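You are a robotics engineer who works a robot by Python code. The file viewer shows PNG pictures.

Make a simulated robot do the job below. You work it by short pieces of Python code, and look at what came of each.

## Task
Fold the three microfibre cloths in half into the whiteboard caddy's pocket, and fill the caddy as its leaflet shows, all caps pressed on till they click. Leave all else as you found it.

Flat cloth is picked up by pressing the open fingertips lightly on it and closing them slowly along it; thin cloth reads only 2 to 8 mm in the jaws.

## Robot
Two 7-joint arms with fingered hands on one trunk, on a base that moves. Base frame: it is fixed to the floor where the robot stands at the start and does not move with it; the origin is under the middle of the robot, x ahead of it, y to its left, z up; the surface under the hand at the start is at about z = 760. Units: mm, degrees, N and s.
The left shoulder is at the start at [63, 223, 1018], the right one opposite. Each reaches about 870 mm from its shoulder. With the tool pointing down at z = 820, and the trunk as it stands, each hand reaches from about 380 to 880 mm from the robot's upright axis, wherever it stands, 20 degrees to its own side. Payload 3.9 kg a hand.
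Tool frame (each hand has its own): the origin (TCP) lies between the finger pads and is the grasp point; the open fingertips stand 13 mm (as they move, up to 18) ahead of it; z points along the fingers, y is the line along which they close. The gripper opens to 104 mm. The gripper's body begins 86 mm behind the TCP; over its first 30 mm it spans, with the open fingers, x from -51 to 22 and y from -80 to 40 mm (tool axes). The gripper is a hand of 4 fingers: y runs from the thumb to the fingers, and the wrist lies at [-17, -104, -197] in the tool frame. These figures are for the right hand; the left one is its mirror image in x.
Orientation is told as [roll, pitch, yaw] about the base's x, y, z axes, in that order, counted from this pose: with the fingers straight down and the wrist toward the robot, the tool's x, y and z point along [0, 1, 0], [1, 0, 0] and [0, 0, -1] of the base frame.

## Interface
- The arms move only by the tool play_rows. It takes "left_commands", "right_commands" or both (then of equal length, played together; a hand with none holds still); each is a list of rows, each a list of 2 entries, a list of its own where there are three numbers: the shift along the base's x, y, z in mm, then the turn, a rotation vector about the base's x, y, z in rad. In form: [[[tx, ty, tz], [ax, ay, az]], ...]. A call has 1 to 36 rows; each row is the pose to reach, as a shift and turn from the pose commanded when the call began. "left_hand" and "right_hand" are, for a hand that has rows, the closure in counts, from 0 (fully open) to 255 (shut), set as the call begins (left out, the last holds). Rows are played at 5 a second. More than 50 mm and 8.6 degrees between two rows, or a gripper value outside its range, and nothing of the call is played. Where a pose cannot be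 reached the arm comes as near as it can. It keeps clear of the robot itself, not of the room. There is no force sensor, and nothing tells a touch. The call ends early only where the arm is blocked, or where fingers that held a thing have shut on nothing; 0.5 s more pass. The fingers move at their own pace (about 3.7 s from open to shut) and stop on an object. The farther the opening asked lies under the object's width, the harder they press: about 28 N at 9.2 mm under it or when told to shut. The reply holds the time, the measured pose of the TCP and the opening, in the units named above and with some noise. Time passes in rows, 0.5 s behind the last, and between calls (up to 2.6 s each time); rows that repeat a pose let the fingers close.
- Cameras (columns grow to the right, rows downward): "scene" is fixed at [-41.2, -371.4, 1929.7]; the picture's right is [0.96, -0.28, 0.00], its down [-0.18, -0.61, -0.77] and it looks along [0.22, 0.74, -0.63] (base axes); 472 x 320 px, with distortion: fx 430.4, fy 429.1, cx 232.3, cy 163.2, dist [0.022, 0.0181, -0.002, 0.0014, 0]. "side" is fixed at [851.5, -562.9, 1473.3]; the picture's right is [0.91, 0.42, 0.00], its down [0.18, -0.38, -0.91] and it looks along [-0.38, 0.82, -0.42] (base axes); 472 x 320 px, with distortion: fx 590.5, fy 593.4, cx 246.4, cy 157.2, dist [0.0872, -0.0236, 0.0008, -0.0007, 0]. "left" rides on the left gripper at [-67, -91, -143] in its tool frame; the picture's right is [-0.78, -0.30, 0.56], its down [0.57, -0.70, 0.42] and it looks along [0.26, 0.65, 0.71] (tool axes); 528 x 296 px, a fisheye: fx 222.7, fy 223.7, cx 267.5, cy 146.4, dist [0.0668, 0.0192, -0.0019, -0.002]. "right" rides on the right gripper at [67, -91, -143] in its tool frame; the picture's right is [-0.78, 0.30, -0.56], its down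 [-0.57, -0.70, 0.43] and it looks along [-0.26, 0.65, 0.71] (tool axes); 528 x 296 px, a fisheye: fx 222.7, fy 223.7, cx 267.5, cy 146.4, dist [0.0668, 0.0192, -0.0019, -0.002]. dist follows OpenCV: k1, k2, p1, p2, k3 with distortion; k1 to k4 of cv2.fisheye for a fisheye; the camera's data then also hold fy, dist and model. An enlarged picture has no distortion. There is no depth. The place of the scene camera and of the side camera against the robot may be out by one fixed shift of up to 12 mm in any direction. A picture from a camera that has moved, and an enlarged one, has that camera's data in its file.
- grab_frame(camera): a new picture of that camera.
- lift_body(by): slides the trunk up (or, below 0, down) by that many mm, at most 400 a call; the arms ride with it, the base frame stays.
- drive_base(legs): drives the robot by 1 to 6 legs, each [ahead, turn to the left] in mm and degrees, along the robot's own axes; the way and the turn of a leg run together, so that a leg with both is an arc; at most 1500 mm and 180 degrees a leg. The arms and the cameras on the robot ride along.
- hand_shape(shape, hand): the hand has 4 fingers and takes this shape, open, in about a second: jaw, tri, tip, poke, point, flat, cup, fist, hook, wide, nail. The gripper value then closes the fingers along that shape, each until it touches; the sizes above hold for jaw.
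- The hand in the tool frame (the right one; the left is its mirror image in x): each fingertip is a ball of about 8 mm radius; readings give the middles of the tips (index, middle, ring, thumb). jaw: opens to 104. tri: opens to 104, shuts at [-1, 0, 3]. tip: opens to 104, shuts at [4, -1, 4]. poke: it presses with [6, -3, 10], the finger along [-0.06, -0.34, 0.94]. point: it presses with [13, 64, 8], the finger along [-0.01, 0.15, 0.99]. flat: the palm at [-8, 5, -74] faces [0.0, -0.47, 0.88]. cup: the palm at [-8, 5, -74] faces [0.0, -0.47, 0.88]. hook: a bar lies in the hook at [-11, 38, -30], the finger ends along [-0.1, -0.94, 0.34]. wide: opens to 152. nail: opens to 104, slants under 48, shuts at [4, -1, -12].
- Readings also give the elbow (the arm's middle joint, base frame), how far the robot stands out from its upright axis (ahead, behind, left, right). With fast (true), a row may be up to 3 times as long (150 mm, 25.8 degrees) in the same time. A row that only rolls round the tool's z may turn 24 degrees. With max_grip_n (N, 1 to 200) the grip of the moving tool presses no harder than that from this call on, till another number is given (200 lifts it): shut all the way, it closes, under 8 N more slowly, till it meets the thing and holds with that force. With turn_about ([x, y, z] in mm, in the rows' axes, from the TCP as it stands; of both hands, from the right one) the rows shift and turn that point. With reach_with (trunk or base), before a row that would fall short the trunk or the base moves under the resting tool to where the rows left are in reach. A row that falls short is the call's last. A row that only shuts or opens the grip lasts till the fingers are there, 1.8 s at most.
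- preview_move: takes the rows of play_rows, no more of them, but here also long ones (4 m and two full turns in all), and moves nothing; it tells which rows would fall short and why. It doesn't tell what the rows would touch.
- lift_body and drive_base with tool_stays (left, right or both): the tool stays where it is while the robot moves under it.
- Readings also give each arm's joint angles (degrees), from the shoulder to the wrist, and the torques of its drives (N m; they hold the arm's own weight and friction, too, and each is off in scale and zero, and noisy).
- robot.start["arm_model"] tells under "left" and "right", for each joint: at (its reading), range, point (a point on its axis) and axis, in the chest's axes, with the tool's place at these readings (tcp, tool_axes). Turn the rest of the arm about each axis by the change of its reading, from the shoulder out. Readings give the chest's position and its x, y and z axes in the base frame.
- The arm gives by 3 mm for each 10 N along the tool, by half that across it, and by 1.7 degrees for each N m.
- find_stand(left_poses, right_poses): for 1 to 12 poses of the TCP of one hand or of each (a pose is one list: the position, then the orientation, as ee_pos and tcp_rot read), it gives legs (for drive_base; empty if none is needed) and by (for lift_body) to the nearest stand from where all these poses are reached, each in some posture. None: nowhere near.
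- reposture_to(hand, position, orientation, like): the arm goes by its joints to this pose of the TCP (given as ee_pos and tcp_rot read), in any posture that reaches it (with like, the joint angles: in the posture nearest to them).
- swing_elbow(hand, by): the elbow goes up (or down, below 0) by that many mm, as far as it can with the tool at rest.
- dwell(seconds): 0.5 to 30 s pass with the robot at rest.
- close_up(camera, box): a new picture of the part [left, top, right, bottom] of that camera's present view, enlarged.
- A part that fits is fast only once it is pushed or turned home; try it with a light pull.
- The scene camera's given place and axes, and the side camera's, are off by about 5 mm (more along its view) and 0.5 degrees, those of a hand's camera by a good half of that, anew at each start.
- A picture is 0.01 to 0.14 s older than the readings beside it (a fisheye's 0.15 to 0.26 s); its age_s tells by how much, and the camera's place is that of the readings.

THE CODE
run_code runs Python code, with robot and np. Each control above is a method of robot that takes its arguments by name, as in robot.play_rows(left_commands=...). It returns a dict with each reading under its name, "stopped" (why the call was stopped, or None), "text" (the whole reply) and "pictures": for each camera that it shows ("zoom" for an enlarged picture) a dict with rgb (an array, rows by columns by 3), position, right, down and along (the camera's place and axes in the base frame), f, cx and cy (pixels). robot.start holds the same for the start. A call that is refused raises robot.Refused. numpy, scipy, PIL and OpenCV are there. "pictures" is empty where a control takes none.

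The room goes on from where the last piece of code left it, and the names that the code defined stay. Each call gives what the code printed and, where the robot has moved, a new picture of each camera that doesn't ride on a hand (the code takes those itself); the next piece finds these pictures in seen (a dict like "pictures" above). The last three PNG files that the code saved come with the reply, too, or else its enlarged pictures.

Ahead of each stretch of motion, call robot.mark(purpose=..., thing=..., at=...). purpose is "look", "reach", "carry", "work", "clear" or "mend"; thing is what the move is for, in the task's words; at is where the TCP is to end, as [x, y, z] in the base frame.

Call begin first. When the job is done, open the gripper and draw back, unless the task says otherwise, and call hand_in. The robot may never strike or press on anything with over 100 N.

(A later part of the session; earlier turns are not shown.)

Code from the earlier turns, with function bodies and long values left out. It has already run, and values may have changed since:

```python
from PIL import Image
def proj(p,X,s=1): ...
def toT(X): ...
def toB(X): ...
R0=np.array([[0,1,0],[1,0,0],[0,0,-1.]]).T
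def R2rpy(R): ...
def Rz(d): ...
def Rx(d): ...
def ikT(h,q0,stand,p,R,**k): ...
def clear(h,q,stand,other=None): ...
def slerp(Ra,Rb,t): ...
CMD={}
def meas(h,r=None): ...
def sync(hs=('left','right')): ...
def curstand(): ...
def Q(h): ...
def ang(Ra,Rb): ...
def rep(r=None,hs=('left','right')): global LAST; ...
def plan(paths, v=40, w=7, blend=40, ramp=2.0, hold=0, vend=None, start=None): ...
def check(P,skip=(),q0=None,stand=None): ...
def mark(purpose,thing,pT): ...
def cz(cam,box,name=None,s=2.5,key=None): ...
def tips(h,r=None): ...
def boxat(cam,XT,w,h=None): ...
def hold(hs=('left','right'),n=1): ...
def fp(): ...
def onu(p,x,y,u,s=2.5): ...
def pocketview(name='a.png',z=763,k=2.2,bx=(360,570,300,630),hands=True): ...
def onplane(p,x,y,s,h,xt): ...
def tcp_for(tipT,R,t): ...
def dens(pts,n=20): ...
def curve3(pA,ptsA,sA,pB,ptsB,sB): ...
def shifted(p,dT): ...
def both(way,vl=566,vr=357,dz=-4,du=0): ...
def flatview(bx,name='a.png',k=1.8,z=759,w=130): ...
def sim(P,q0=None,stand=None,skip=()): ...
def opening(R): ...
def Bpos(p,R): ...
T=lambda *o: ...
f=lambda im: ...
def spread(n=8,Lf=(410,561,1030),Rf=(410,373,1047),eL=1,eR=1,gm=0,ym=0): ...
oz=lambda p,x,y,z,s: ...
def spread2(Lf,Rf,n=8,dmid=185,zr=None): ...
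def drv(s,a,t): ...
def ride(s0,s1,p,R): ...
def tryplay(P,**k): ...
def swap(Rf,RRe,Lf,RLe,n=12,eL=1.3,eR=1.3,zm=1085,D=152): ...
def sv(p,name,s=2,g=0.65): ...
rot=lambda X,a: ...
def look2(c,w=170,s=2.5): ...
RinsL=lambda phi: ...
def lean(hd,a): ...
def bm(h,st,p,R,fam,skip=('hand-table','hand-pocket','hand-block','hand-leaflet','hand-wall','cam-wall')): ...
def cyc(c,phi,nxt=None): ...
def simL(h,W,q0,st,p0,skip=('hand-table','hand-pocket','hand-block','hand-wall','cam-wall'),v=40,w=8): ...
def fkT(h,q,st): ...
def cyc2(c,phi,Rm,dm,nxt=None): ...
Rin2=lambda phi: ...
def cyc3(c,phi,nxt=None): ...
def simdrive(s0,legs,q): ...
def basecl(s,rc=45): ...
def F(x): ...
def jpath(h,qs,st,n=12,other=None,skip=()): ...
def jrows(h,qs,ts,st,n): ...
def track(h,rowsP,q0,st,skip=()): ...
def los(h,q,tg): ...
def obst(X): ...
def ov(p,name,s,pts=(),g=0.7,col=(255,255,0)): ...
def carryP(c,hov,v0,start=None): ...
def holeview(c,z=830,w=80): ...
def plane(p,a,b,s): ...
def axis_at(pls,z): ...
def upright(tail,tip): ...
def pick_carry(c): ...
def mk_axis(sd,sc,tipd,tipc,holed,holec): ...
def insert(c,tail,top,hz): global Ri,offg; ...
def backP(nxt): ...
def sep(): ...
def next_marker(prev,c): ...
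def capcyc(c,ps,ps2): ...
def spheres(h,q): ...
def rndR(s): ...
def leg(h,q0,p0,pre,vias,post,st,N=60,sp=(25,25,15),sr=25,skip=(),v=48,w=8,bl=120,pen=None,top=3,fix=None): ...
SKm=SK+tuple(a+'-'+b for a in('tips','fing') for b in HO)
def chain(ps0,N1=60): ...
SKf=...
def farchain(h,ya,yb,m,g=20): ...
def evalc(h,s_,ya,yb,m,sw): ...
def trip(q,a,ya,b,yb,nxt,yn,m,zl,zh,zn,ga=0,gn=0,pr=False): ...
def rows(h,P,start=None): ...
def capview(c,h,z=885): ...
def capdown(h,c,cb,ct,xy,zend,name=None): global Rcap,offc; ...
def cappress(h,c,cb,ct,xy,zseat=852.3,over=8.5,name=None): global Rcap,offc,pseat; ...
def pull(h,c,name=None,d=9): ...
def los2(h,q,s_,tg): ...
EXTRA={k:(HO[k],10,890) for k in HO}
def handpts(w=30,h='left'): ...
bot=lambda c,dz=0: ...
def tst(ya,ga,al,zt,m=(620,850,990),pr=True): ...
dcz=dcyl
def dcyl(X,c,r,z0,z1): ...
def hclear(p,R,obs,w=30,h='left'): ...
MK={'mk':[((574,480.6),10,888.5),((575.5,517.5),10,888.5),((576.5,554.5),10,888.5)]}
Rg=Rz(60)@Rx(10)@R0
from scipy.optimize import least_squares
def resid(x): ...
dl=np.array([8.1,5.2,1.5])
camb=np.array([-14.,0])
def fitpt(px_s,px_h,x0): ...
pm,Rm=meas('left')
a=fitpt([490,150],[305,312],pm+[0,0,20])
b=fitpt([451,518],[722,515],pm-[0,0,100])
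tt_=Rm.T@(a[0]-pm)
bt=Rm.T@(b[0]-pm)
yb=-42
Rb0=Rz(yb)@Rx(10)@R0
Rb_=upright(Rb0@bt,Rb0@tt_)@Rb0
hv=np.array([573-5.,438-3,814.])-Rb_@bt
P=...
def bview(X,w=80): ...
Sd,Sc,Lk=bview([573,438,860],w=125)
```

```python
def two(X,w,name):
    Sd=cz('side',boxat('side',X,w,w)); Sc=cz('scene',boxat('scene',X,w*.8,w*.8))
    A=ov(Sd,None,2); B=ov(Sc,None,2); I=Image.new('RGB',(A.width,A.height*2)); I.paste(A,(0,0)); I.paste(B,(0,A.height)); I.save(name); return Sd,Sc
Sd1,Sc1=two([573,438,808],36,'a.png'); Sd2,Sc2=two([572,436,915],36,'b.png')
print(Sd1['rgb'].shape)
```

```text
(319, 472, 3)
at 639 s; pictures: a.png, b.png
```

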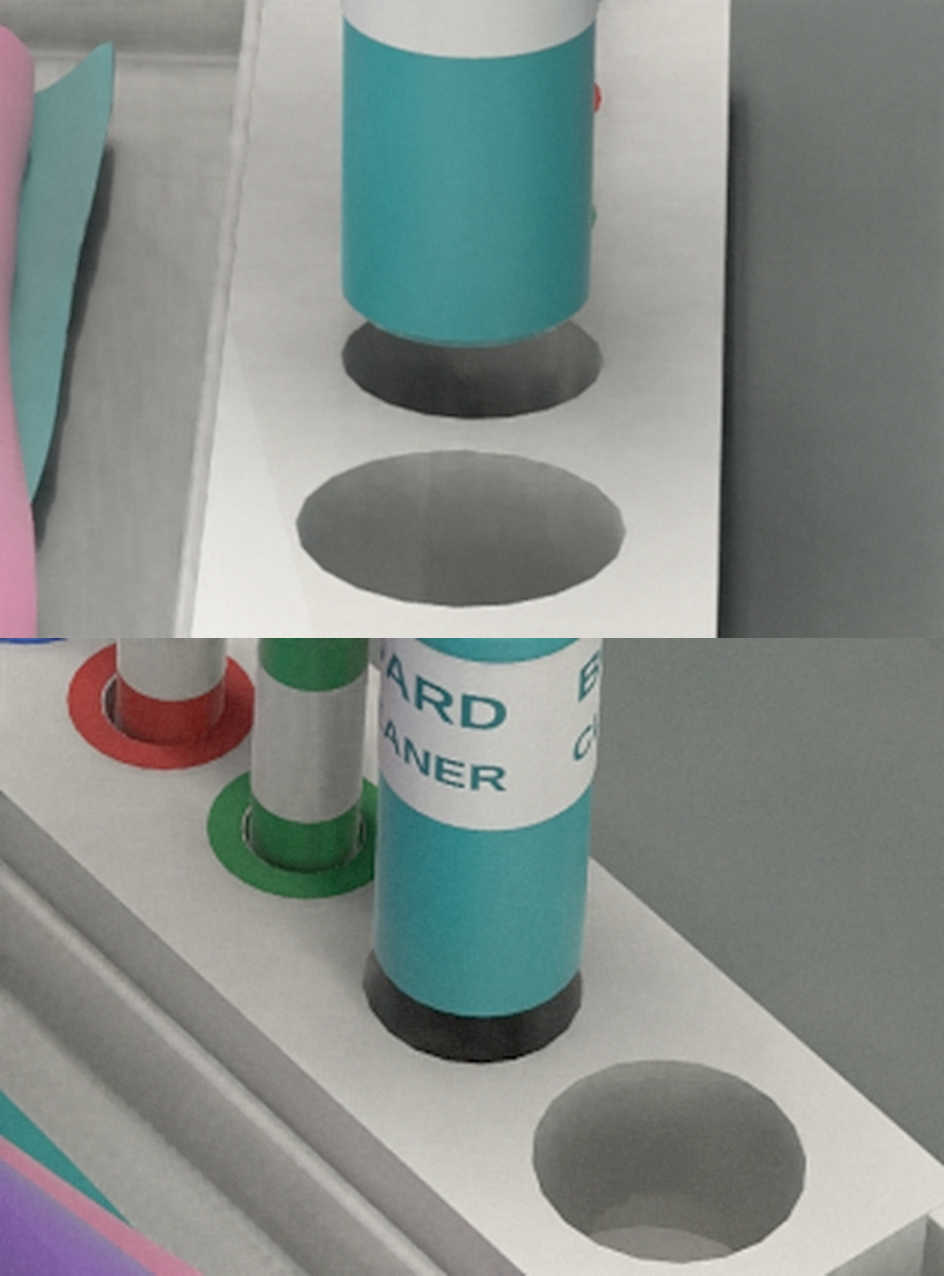

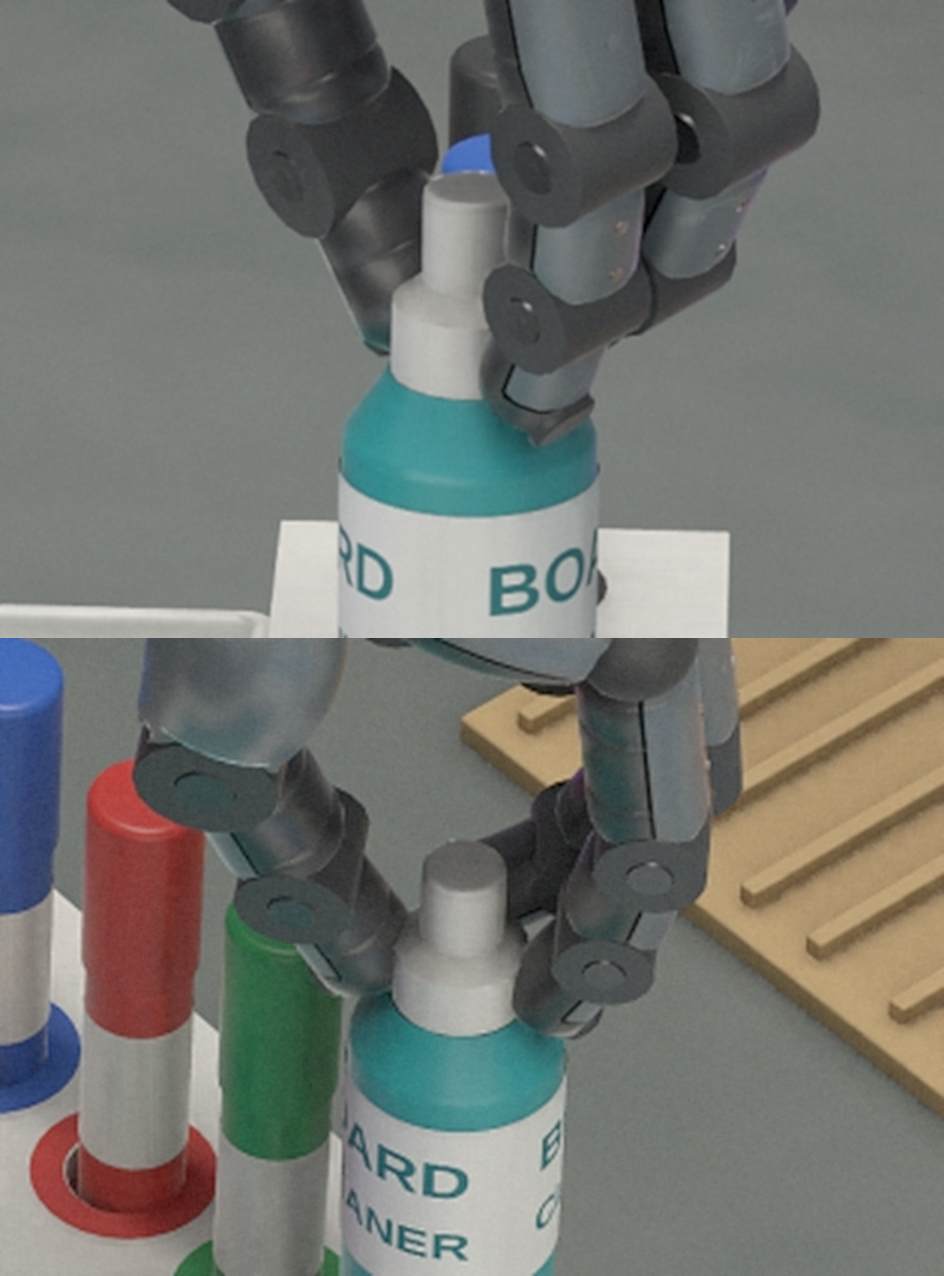

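```python
bb=T((Sd1,466,288,2),(Sc1,478,303,2)); ho=T((Sd1,472.5,359.5,2),(Sc1,473,343,2)); bn=T((Sd2,467,189,2),(Sc2,465,227,2)); jh=T((Sd1,461,528,2),(Sc1,669,523,2))
print(bb,ho,bn,jh,np.linalg.norm(bn[0]-bb[0])); Cr=upright(bb[0],bn[0]); print(ang(Cr,np.eye(3)))
print(oz(Sd1,472.5,359.5,802.3,2),oz(Sc1,473,343,802.3,2),oz(Sd1,461,528,802.3,2),oz(Sc1,669,523,802.3,2))
```

```text
(array([572.1, 436.1, 813.9]), [0.0, 0.0]) (array([573.3, 437.8, 802.1]), [0.2, 0.2]) (array([571.1, 437.9, 933.1]), [0.3, 0.3]) (array([572. , 389.3, 802.1]), [0.1, 0.1]) 119.2177839082744
0.9896602148372545
[573.2 437.2 802.3] [573.4 437.9 802.3] [572.1 389.2 802.3] [571.7 389.1 802.3]
at 639 s; pictures: none, as the robot has not moved
```

```python
sync(('left',)); h='left'
Ri=Cr@CMD[h][1]; offg=Cr@(bb[0]-CMD[h][0]); xy=(573.3,437.7)
P=plan({h:[(np.array([*xy,807.5])-offg,Ri,3.5),(np.array([*xy,794.])-offg,Ri,4.5)]},v=6,w=2,blend=1.5,vend=3); check(P,skip=SKm)
pe=np.array([*xy,763.])-offg
mark('carry','spray bottle, into its hole',pe); tryplay(P); fp()
e=meas(h)[0]-CMD[h][0]
Sd1,Sc1=two([573,438,808],36,'a.png'); Sd2,Sc2=two([572,436,895],36,'b.png')
nz=np.array([*xy,794+119.5]); ov(Sd2,'c.png',2,[nz])
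```

```text
sim left rows 6 err 0.0 margin 30 q [-23.  23. -28. 110.  -5. -40.  13.] el [ 213.  719. 1161.] [(91, 'fore-chest', 0), (208, 'elbow-jug', 0), (221, 'elbow-disp', 0), (279, 'fing-wall', 1)]
t 640.8 stopped: None stand [ 114.5  414.3  -22.6 1419.2]
  NOTE ["left joints allow a turn about the tool's z of: [290.0, -30.0]"]
  left [571.  437.3 894.7] rpy [  6.2  -3.8 -41.7] err [ 0.2  0.3 -0.8] 0.1 w 8.1 q [-23.  23. -28. 110.  -5. -40.  13.] el [ 213.  720. 1162.] [(15, 'tips-green'), (50, 'tips-red')]
left [[-8.7, 14.8, 4.8], [11.7, 5.4, 3.1], [30.6, -4.2, -65.5], [-0.2, -15.1, 1.6]]
right [[9.1, 22.4, 4.2], [-10.9, 22.8, 4.2], [-30.5, -7.3, -54.7], [0.0, -23.3, 2.2]]
at 641 s; pictures: scene, side, a.png, b.png, c.png
```

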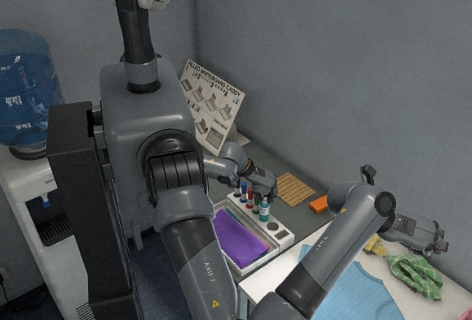

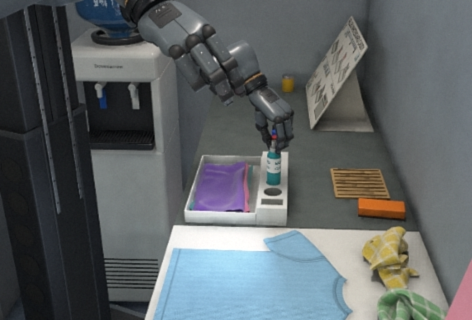

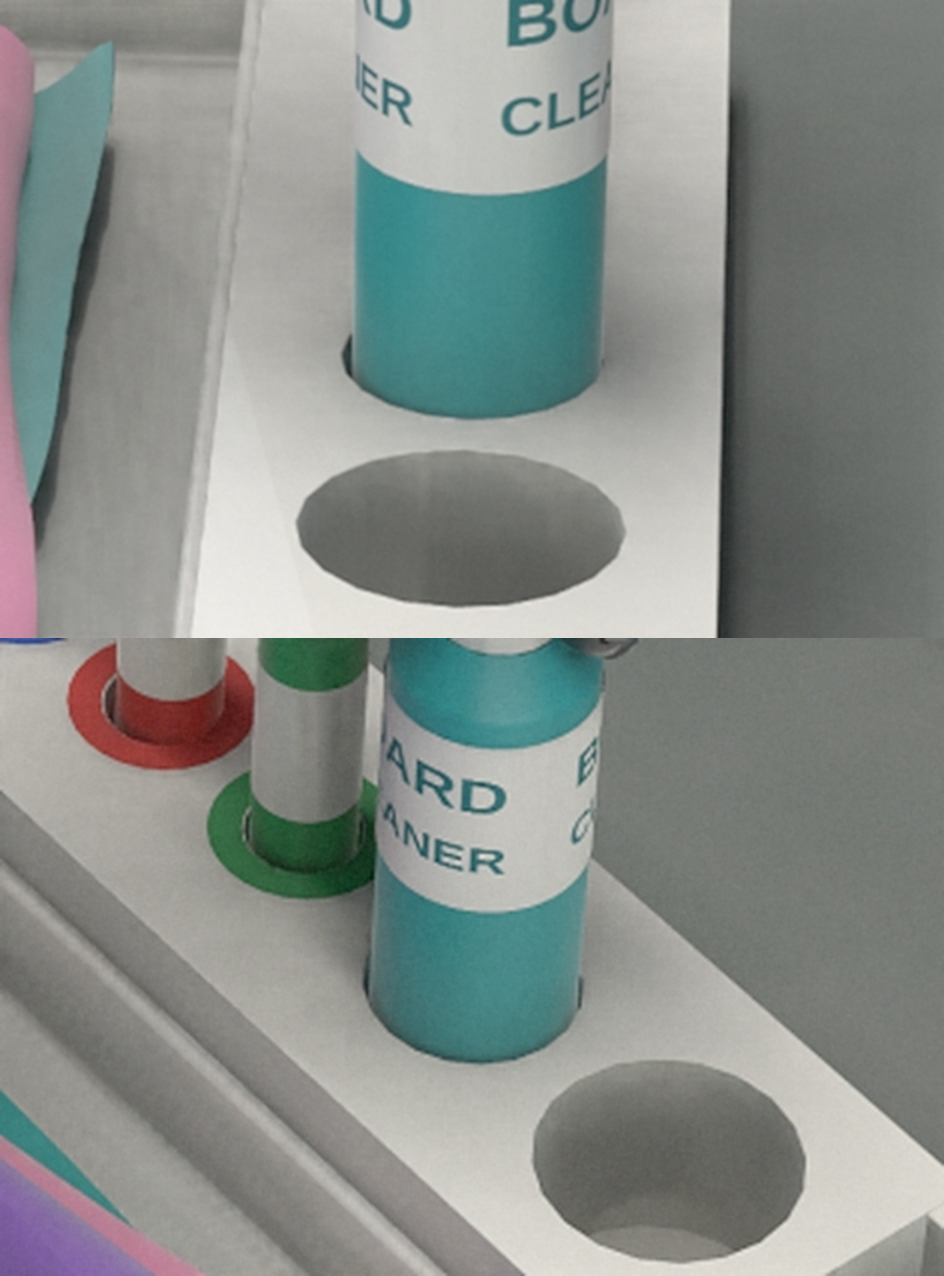

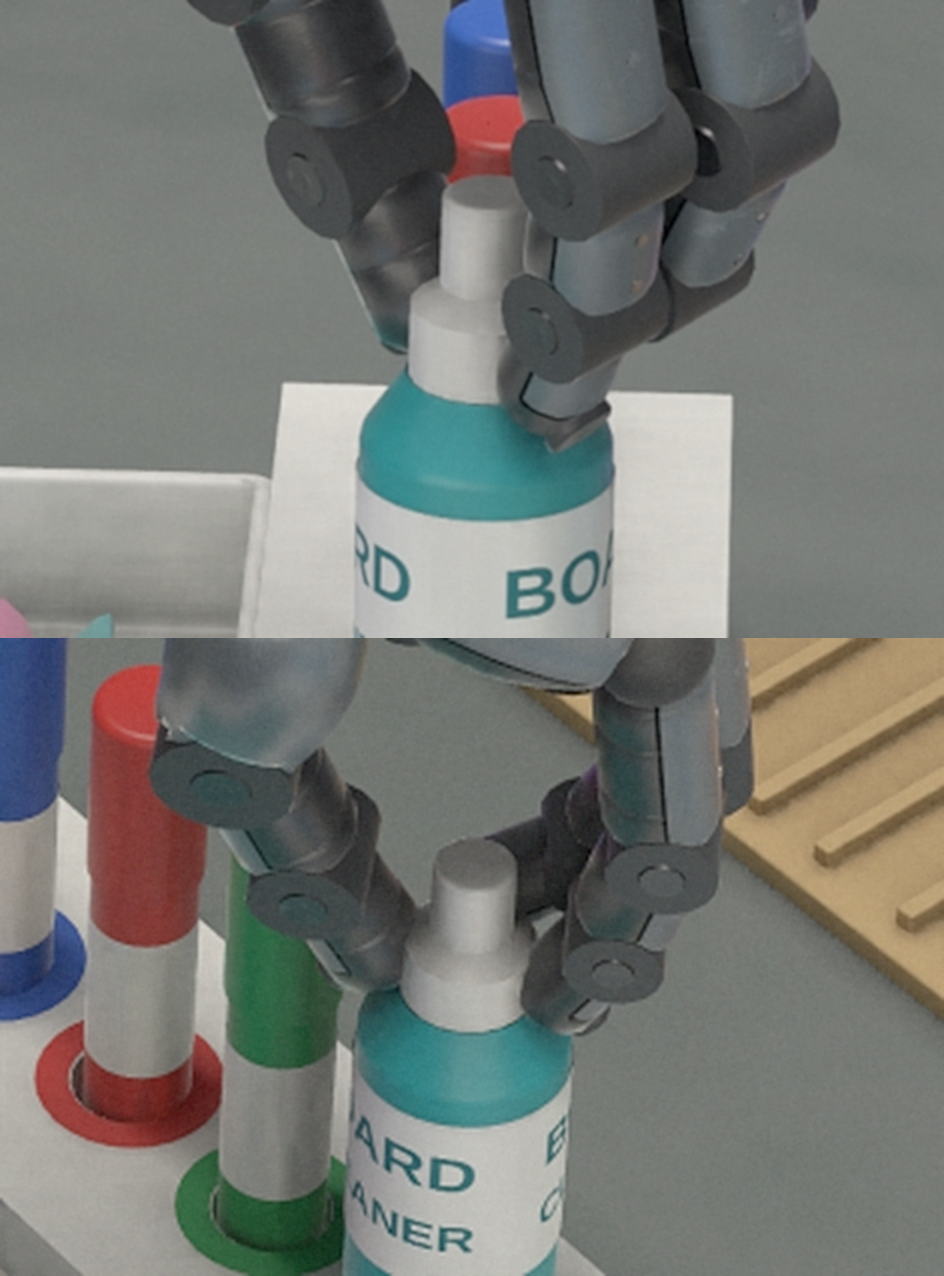

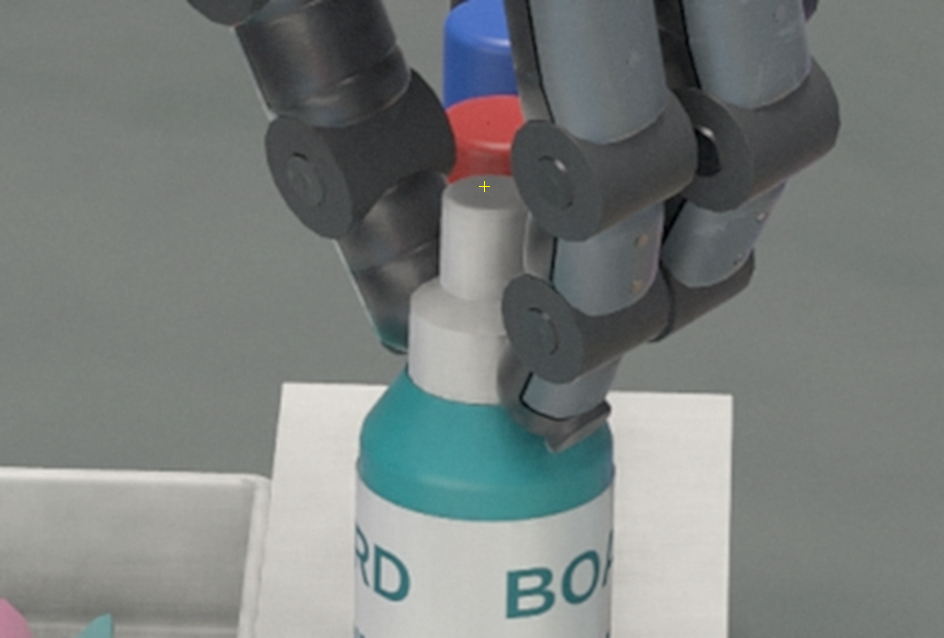

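```python
pe=pe+[-0.7,0.2,0]
P=plan({h:[(pe+[0,0,20],Ri,7),(pe,Ri,6)]},v=8,w=2,blend=3); 
mark('carry','spray bottle, into its hole',pe); tryplay(P)
e=meas(h)[0]-CMD[h][0]
if e[2]<2.5:
    mark('clear','spray bottle',pe+[0,0,50]); tryplay(hold(('left',),3),lh=172); fp()
Sd,Sc,Lk=bview([573,445,860],w=100)
```

```text
t 642.3 stopped: None stand [ 114.2  413.8  -22.6 1419.4]
  NOTE ["left joints allow a turn about the tool's z of: [280.0, -20.0]"]
  left [570.9 436.7 865.4] rpy [  6.2  -3.9 -41.8] err [ 0.7 -0.5  0.9] 0.2 w 7.8 q [-22.  21. -28. 104.  -6. -35.  13.] el [ 213.  710. 1157.] [(13, 'tips-green'), (42, 'fing-red')]
t 644.1 stopped: None stand [ 114.4  413.9  -22.6 1419.3]
  NOTE ["left joints allow a turn about the tool's z of: [280.0, -20.0]"]
  left [570.4 437.4 864.6] rpy [  6.2  -3.8 -41.8] err [0.2 0.2 0.1] 0.2 w 32.9 q [-22.  21. -28. 104.  -6. -35.  13.] el [ 213.  710. 1157.] [(12, 'tips-green'), (41, 'fing-red')]
left [[-9.3, 24.9, 3.5], [11.5, 23.7, 3.0], [30.5, -6.3, -53.8], [-0.1, -26.2, 2.8]]
right [[9.1, 22.4, 4.2], [-10.9, 22.8, 4.2], [-30.5, -7.3, -54.7], [0.0, -23.3, 2.2]]
at 644 s; pictures: scene, side, a.png, b.png, c.png
```

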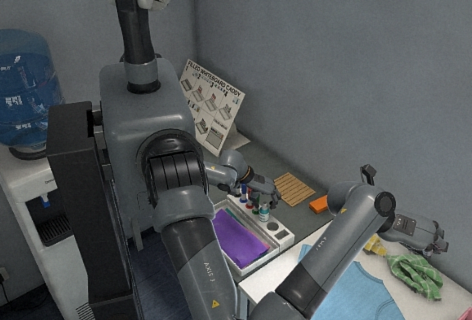

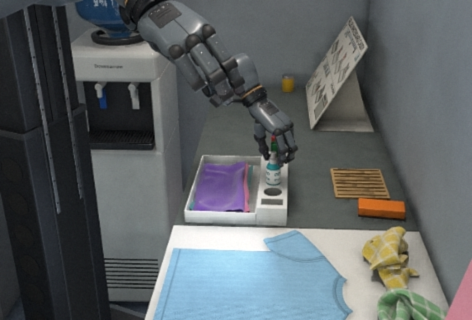

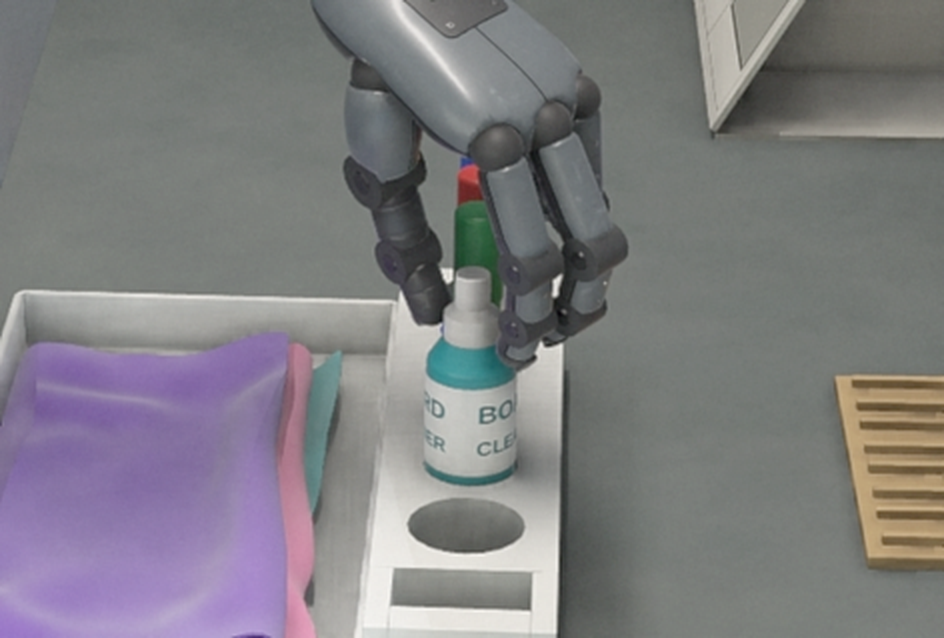

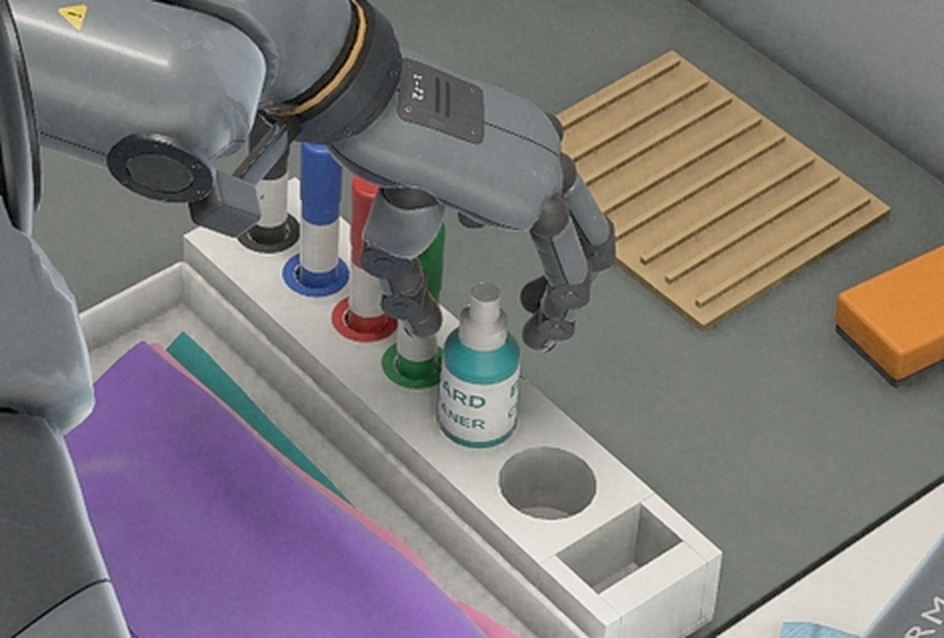

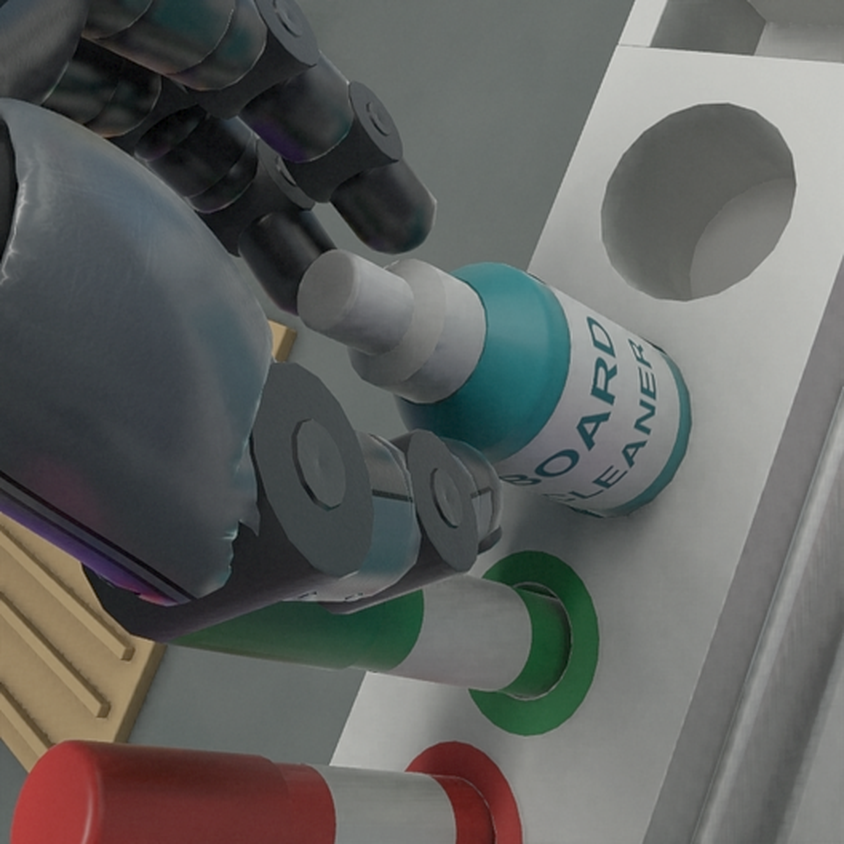

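```python
print(T((Sd,472,274,2),(Sc,486,293,2)))
EXTRA['bottle']=((573.3,437.7),18,882)
st=curstand(); dz=240; stl=st[:3]+(st[3]-dz,)
Rg=Rz(75)@R0; gt=np.array([445,1186.5,779.]); pg=gt-Rg@np.array([0.8,0.5,0.5]); hg=pg+[0,0,40]
P=plan({'left':[(pe+[0,-3,52],Ri,14),(np.array([590,830,1000.]),slerp(Ri,Rg,.45)),(hg+[0,0,dz],Rg)]},v=48,w=8.3,blend=[12,120]); q=check(P,skip=SKm)['left']
print([hclear(p+[4,3,0],R,MK,w=44)['mk'] for p,R in P['left'][:9]])
q2,e=ikT('left',q,stl,pg,Rg); print(e,q2.round(0),clear('left',q2,stl)[:4],clear('left',q,stl)[:3])
```

```text
(array([572.5, 437.1, 882.5]), [0.1, 0.1])
  sim left rows 22 err 0.0 margin 15 q [-45.  40.  50.  81.  32. -58.  50.] el [ 165.  832. 1277.] [(-19, 'tips-bottle', 0), (55, 'fing-lwall', 21), (85, 'fore-jug', 21), (90, 'fore-chest', 3)]
[11.5, 12.1, 15.5, 21.1, 23.0, 32.3, 42.3, 58.8, 92.7]
0.01379572654583708 [-42.  39.  47.  76.  29. -53.  51.] [(11, 'tips-table'), (14, 'fore-disp'), (55, 'fing-lwall'), (93, 'fore-jug')] [(10, 'fore-disp'), (51, 'tips-table'), (55, 'fing-lwall')]
at 644 s; pictures: none, as the robot has not moved
```

```python
for ya,ga,dz in[(75,0,200),(85,0,240),(85,0,200),(95,0,200),(85,8,200),(85,8,240),(85,0,180)]:
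  for via in([590,830,1000.],[660,800,1000.]):
    stl=st[:3]+(st[3]-dz,); Rg=Rz(ya)@Rx(ga)@R0; pg=gt-Rg@np.array([0.8,0.5,0.5]); hg=pg+[0,0,40]
    P=plan({'left':[(pe+[0,-3,52],Ri,14),(np.array(via),slerp(Ri,Rg,.45)),(hg+[0,0,dz],Rg)]},v=48,w=8.3,blend=[12,120])
    o=track('left',P['left'],Q('left'),st,SKm+('tips-bottle','fing-bottle')); q=o[4][-1]; q2,e=ikT('left',q,stl,pg,Rg)
    f=lambda q:[c for c in clear('left',q,stl) if c[1] not in SKf][0]
    print((ya,ga,dz),via[0],len(P['left']),o[:4],q2.round(0),f(q),f(q2))
```

```text
(75, 0, 200) 590 22 (np.float64(0.0), 16, (55, 'fing-lwall'), 8) [-37.  38.  44.  69.  27. -48.  50.] (25, 'fore-disp') (26, 'fore-disp')
(75, 0, 200) 660 23 (np.float64(0.0), 23, (55, 'fing-lwall'), 7) [-35.  36.  48.  69.  24. -50.  47.] (28, 'fore-disp') (33, 'fore-disp')
(85, 0, 240) 590 22 (np.float64(0.0), 19, (55, 'fing-lwall'), 8) [-36.  37.  49.  74.  21. -60.  58.] (26, 'fore-disp') (33, 'fore-disp')
(85, 0, 240) 660 23 (np.float64(0.0), 23, (55, 'fing-lwall'), 7) [-33.  36.  53.  74.  18. -61.  55.] (35, 'fore-disp') (42, 'fore-disp')
(85, 0, 200) 590 22 (np.float64(0.0), 19, (55, 'fing-lwall'), 9) [-32.  37.  47.  68.  18. -55.  59.] (37, 'fore-disp') (43, 'fore-disp')
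(85, 0, 200) 660 23 (np.float64(0.0), 23, (55, 'fing-lwall'), 8) [-30.  35.  50.  67.  16. -56.  56.] (44, 'fore-disp') (51, 'fore-disp')
(95, 0, 200) 590 23 (np.float64(0.0), 19, (57, 'fing-lwall'), 9) [-27.  36.  50.  65.  11. -61.  66.] (56, 'fore-disp') (63, 'fore-disp')
(95, 0, 200) 660 23 (np.float64(0.0), 24, (57, 'fing-lwall'), 8) [-25.  35.  53.  64.   8. -61.  63.] (64, 'fore-disp') (71, 'fore-disp')
(85, 8, 200) 590 22 (np.float64(0.1), 19, (56, 'fing-lwall'), 9) [-29.  39.  45.  64.  13. -60.  58.] (53, 'fore-disp') (59, 'fore-disp')
(85, 8, 200) 660 23 (np.float64(0.0), 23, (56, 'fing-lwall'), 8) [-27.  38.  48.  64.  11. -61.  55.] (59, 'fore-disp') (66, 'fore-disp')
(85, 8, 240) 590 22 (np.float64(0.0), 19, (56, 'fing-lwall'), 9) [-33.  40.  47.  71.  16. -66.  57.] (42, 'fore-disp') (49, 'fore-disp')
(85, 8, 240) 660 23 (np.float64(0.0), 23, (56, 'fing-lwall'), 8) [-30.  38.  50.  70.  13. -66.  54.] (51, 'fore-disp') (57, 'fore-disp')
(85, 0, 180) 590 22 (np.float64(0.0), 19, (55, 'fing-lwall'), 9) [-30.  36.  46.  64.  17. -52.  59.] (45, 'fore-disp') (50, 'fore-disp')
(85, 0, 180) 660 23 (np.float64(0.0), 23, (55, 'fing-lwall'), 8) [-28.  35.  49.  63.  14. -53.  56.] (50, 'fore-disp') (57, 'fore-disp')
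at 644 s; pictures: none, as the robot has not moved
```

```python
dz=200; stl=st[:3]+(st[3]-dz,); Rg=Rz(85)@R0; pg=gt-Rg@np.array([0.8,0.5,0.5]); hg=pg+[0,0,40]
P=plan({'left':[(pe+[0,-3,52],Ri,14),(np.array([655,800,1000.]),slerp(Ri,Rg,.45)),(hg+[0,0,dz],Rg)]},v=48,w=8.3,blend=[12,120])
mark('reach','white cap',pg); tryplay(P,lh=150,max_grip_n=200)
c=[c for c in clear('left',Q('left'),stl) if c[1] not in SKf][0]; print(c)
if c[0]>25:
    r=robot.lift_body(by=-dz); LAST=r; sync(); rep(r)
    Sd=cz('side',boxat('side',[452,1192,800],50,50)); Lk=cz('left',boxat('left',gt,130,130))
    ov(Sd,'a.png',2,[toT(t) for t in tips('left')],g=.55); ov(Lk,'b.png',2,[toT(t) for t in tips('left')],g=.6)
```

```text
t 649.3 stopped: None stand [ 114.3  413.9  -22.6 1419.1]
  NOTE ["left joints allow a turn about the tool's z of: [80.0, -70.0]"]
  left [ 446.4 1186.  1020. ] rpy [ 0.   0.1 85.1] err [0.6 0.1 0.5] 0.1 w 41.3 q [-32.  35.  54.  74.  18. -62.  54.] el [ 205.  809. 1230.] [(55, 'fing-lwall'), (123, 'fore-jug')]
(45, 'fore-disp')
t 652.2 stopped: None stand [ 114.3  414.2  -22.6 1219.4]
  left [ 446.6 1186.2  820.2] rpy [ 0.1  0.  85. ] err [0. 0. 0.] 0.0 w 41.3 q [-33.  36.  53.  74.  18. -62.  55.] el [ 204.  811. 1033.] [(44, 'fore-disp'), (52, 'tips-table')]
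  right [ 504.6 -102.4 1021.6] rpy [ 27.7 -13.  -69.8] err [0. 0. 0.] 0.0 w 31.3 q [   1.   60.    7.  125. -154.   73. -100.] el [  26.  -63. 1077.] [(239, 'wrist-chest'), (252, 'tips-table')]
at 652 s; pictures: scene, side, a.png, b.png
```

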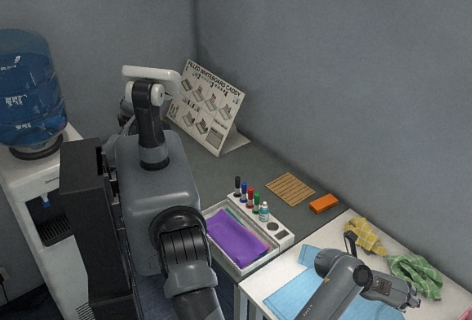

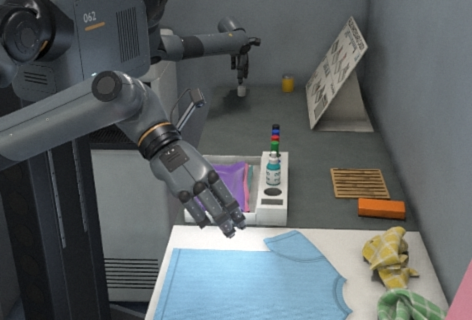

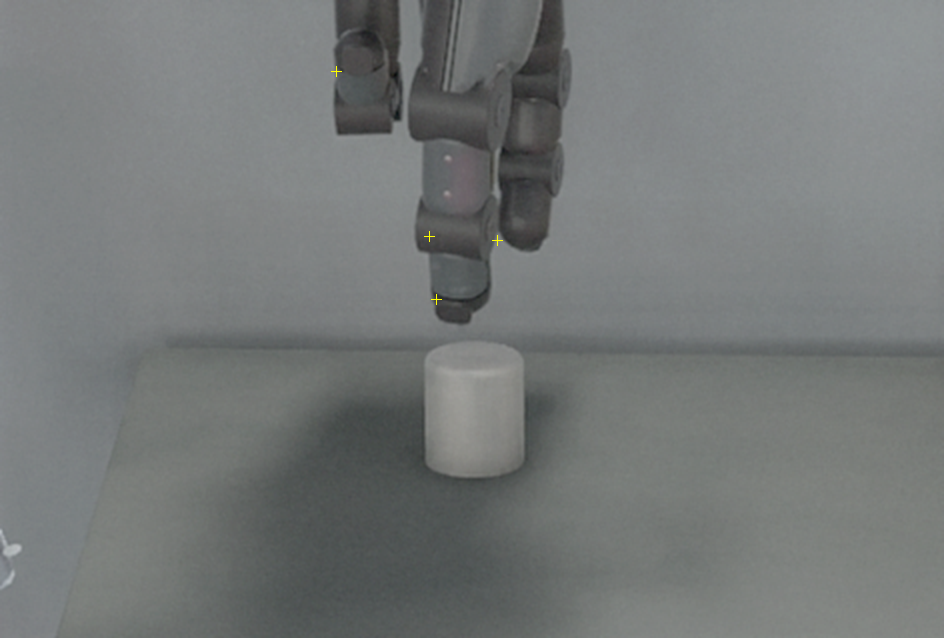

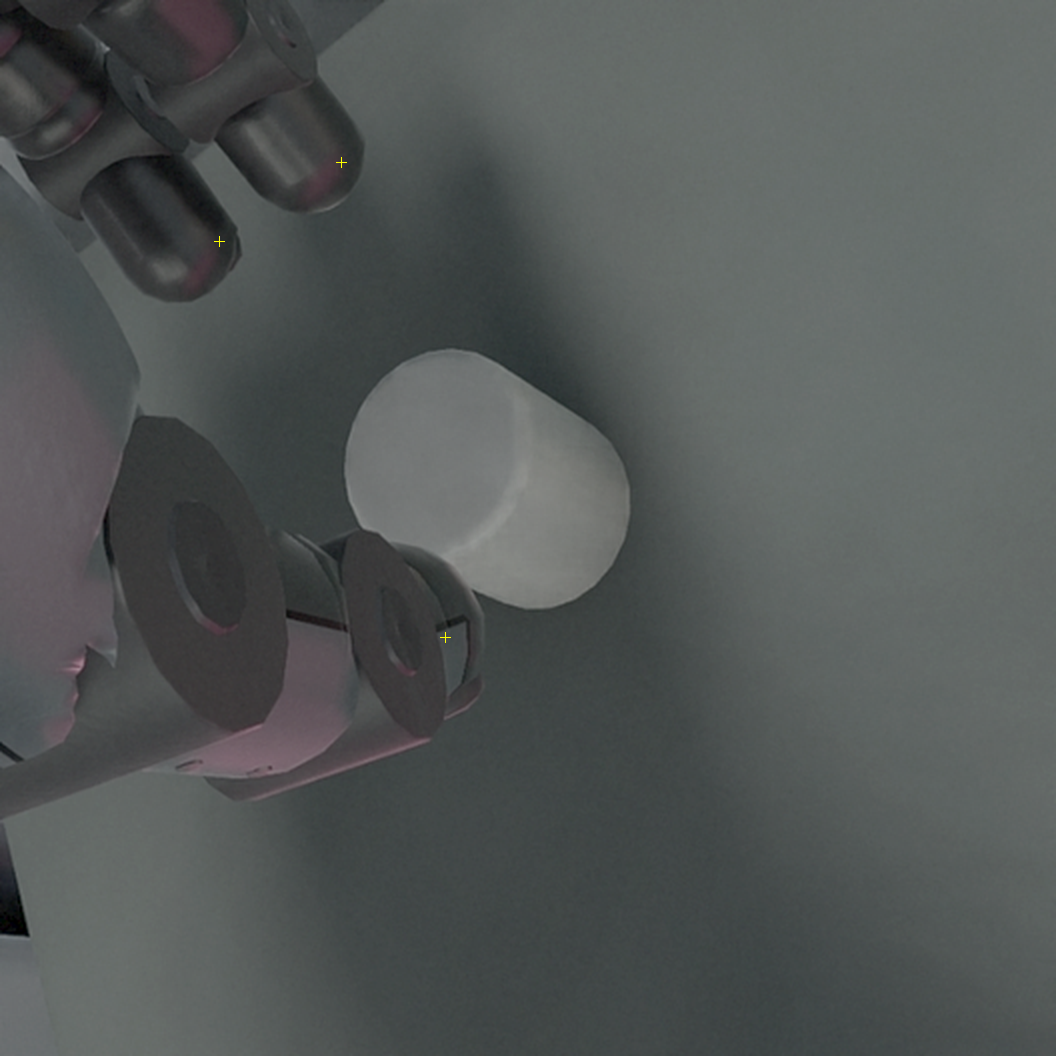

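```python
for dx in(0,18): print(oz(Lk,437+dx,452,789.5,2),oz(Lk,537+dx,505,757,2))
print(oz(Sd,474,357,789.5,2),oz(Sd,475,461,757,2))
gt=np.array([445.2,1186.5,778.]); pg=gt-Rg@np.array([1.3,0.5,0.5]); print(pg)
P=plan({'left':[(pg+[0,0,22],Rg,10),(pg,Rg,8)]},v=12,w=3,blend=6); check(P,skip=SKf)
```

```text
[ 442.4 1189.4  789.5] [ 440.6 1191.6  757. ]
[ 444.6 1187.8  789.5] [ 442.9 1189.9  757. ]
[ 452.4 1190.5  789.5] [ 452.1 1195.5  757. ]
[ 446.5 1185.9  778.5]
  sim left rows 6 err 0.1 margin 34 q [-30.  35.  50.  67.  16. -56.  56.] el [ 215.  805. 1024.] [(44, 'fore-disp', 0), (122, 'fore-jug', 0), (197, 'elbow-chest', 0), (225, 'tips-leaflet', 4)]
at 652 s; pictures: none, as the robot has not moved
```

```python
gt=np.array([444.8,1187.3,778.5]); pg=gt-Rg@np.array([1.3,0.5,0.5])
P=plan({'left':[(pg+[0,0,22],Rg,10),(pg,Rg,8)]},v=12,w=3,blend=6)
mark('reach','white cap',pg); tryplay(P,quiet=True)
Lk0=cz('left',boxat('left',gt,130,130)); ov(Lk0,'c.png',1.2,g=.6)
tryplay(hold(('left',),3),lh=255,max_grip_n=200); fp()
Sd=cz('side',boxat('side',[452,1192,800],50,50)); Lk=cz('left',boxat('left',gt,130,130))
ov(Sd,'a.png',2,g=.55); ov(Lk,'b.png',1.5,g=.6)
```

```text
t 655.8 stopped: None stand [ 114.4  414.2  -22.6 1219.4]
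  NOTE ["left joints allow a turn about the tool's z of: [70.0, -60.0]"]
  left [ 445.7 1186.5  778.2] rpy [ 0.1  0.1 84.9] err [-0.3 -0.2 -0.8] 0.2 w 16.5 q [-30.  35.  50.  67.  16. -56.  56.] el [ 216.  806. 1024.] [(9, 'tips-table'), (51, 'fore-disp')]
left [[-8.6, 17.6, 4.0], [11.1, 16.5, 3.5], [29.4, -6.2, -61.8], [1.0, -16.1, 1.9]]
right [[9.1, 22.4, 4.2], [-10.9, 22.8, 4.2], [-30.5, -7.3, -54.7], [0.0, -23.3, 2.2]]
at 656 s; pictures: scene, side, c.png, a.png, b.png
```

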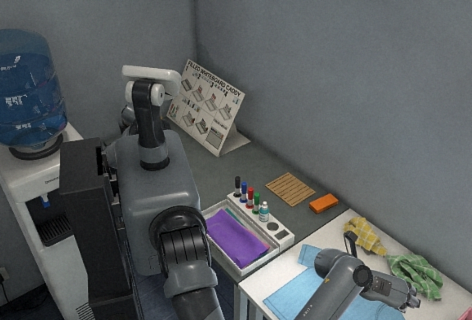

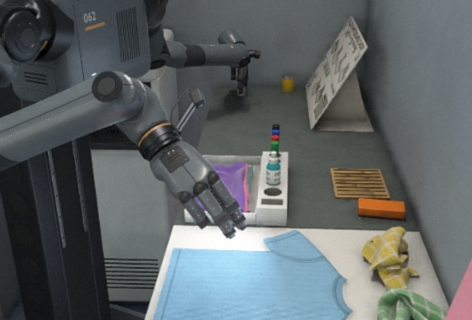

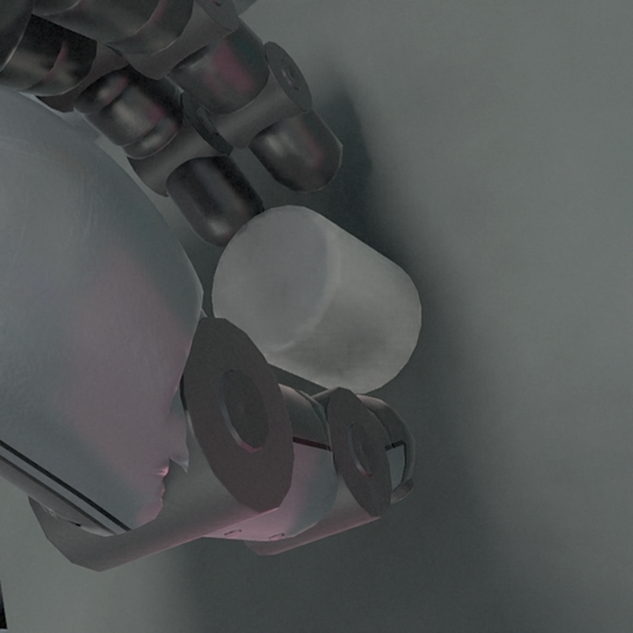

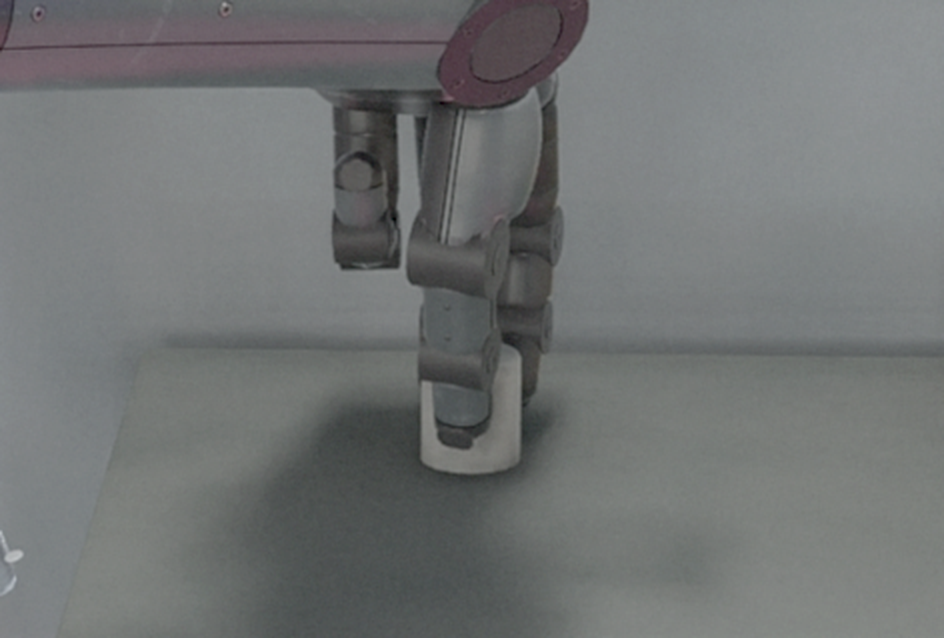

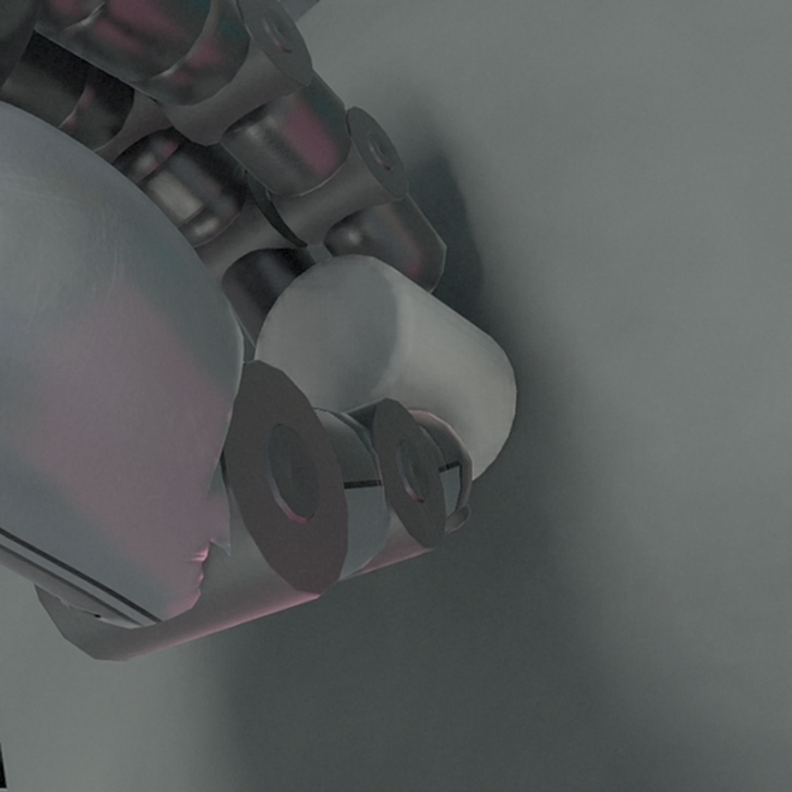

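```python
Rb_=Rz(-28)@R0; bt=np.array([1.3,2.0,21.0]); hv=np.array([572.5-4.5,437.1-2,891.5])-Rb_@bt; print(hv)
mark('carry','white cap',hv)
r=robot.lift_body(by=dz); LAST=r; sync(); rep(r); fp()
P=plan({'left':[(np.array([610,820,975.]),slerp(Rg,Rb_,.52)),(hv+[0,2,34],Rb_),(hv,Rb_,10)]},v=48,w=8.3,blend=[120,20]); check(P,skip=SKf)
print([p.round(0).tolist() for p,R in P['left'][-9:]])
if LAST['left_width']>12:
    mark('carry','white cap',hv); tryplay(P); fp()
    Sd2,Sc2=two([572.5,437,890],40,'a.png'); Lk=cz('left',boxat('left',[568,435,885],120,120)); ov(Lk,'b.png',1.6)
```

```text
[565.6 434.9 912.5]
t 658.8 stopped: None stand [ 114.5  414.3  -22.6 1419. ]
  left [ 446.1 1186.8  977.1] rpy [ 0.1  0.1 84.9] err [0. 0. 0.] 0.0 w 16.5 q [-30.  35.  50.  67.  16. -55.  56.] el [ 216.  806. 1224.] [(54, 'fing-lwall'), (130, 'fore-jug')]
  right [ 504.7 -102.6 1220.6] rpy [ 27.6 -13.  -69.8] err [0. 0. 0.] 0.0 w 31.3 q [   1.   60.    7.  125. -153.   73. -100.] el [  26.  -64. 1277.] [(239, 'wrist-chest'), (321, 'up-oup')]
left [[-8.6, 17.5, 3.9], [11.1, 16.5, 3.5], [30.2, -4.0, -63.4], [-0.7, -15.8, 2.8]]
right [[9.1, 22.4, 4.2], [-10.9, 22.8, 4.2], [-30.5, -7.3, -54.7], [0.0, -23.3, 2.2]]
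  sim left rows 22 err 0.1 margin 20 q [-24.  17. -25. 113.  -8. -50.  22.] el [ 197.  693. 1153.] [(19, 'tips-bottle', 21), (28, 'tips-green', 21), (51, 'tips-red', 15), (55, 'tips-blue', 14)]
[[585.0, 607.0, 959.0], [580.0, 561.0, 956.0], [575.0, 515.0, 952.0], [569.0, 470.0, 949.0], [566.0, 444.0, 945.0], [566.0, 438.0, 939.0], [566.0, 436.0, 930.0], [566.0, 435.0, 921.0], [566.0, 435.0, 912.0]]
t 663.7 stopped: None stand [ 114.6  414.1  -22.6 1419.4]
  NOTE ["left joints allow a turn about the tool's z of: [290.0, -30.0]"]
  left [565.2 434.5 913.8] rpy [ -0.   -0.1 -27.9] err [-0.4 -0.4  1.3] 0.1 w 16.5 q [-24.  17. -25. 114.  -8. -50.  23.] el [ 197.  694. 1154.] [(20, 'tips-bottle'), (29, 'tips-green')]
left [[-8.3, 17.3, 3.6], [11.1, 16.5, 3.5], [30.2, -4.0, -63.4], [0.9, -15.8, 1.2]]
right [[9.1, 22.4, 4.2], [-10.9, 22.8, 4.2], [-30.5, -7.3, -54.7], [0.0, -23.3, 2.2]]
at 664 s; pictures: scene, side, a.png, b.png
```

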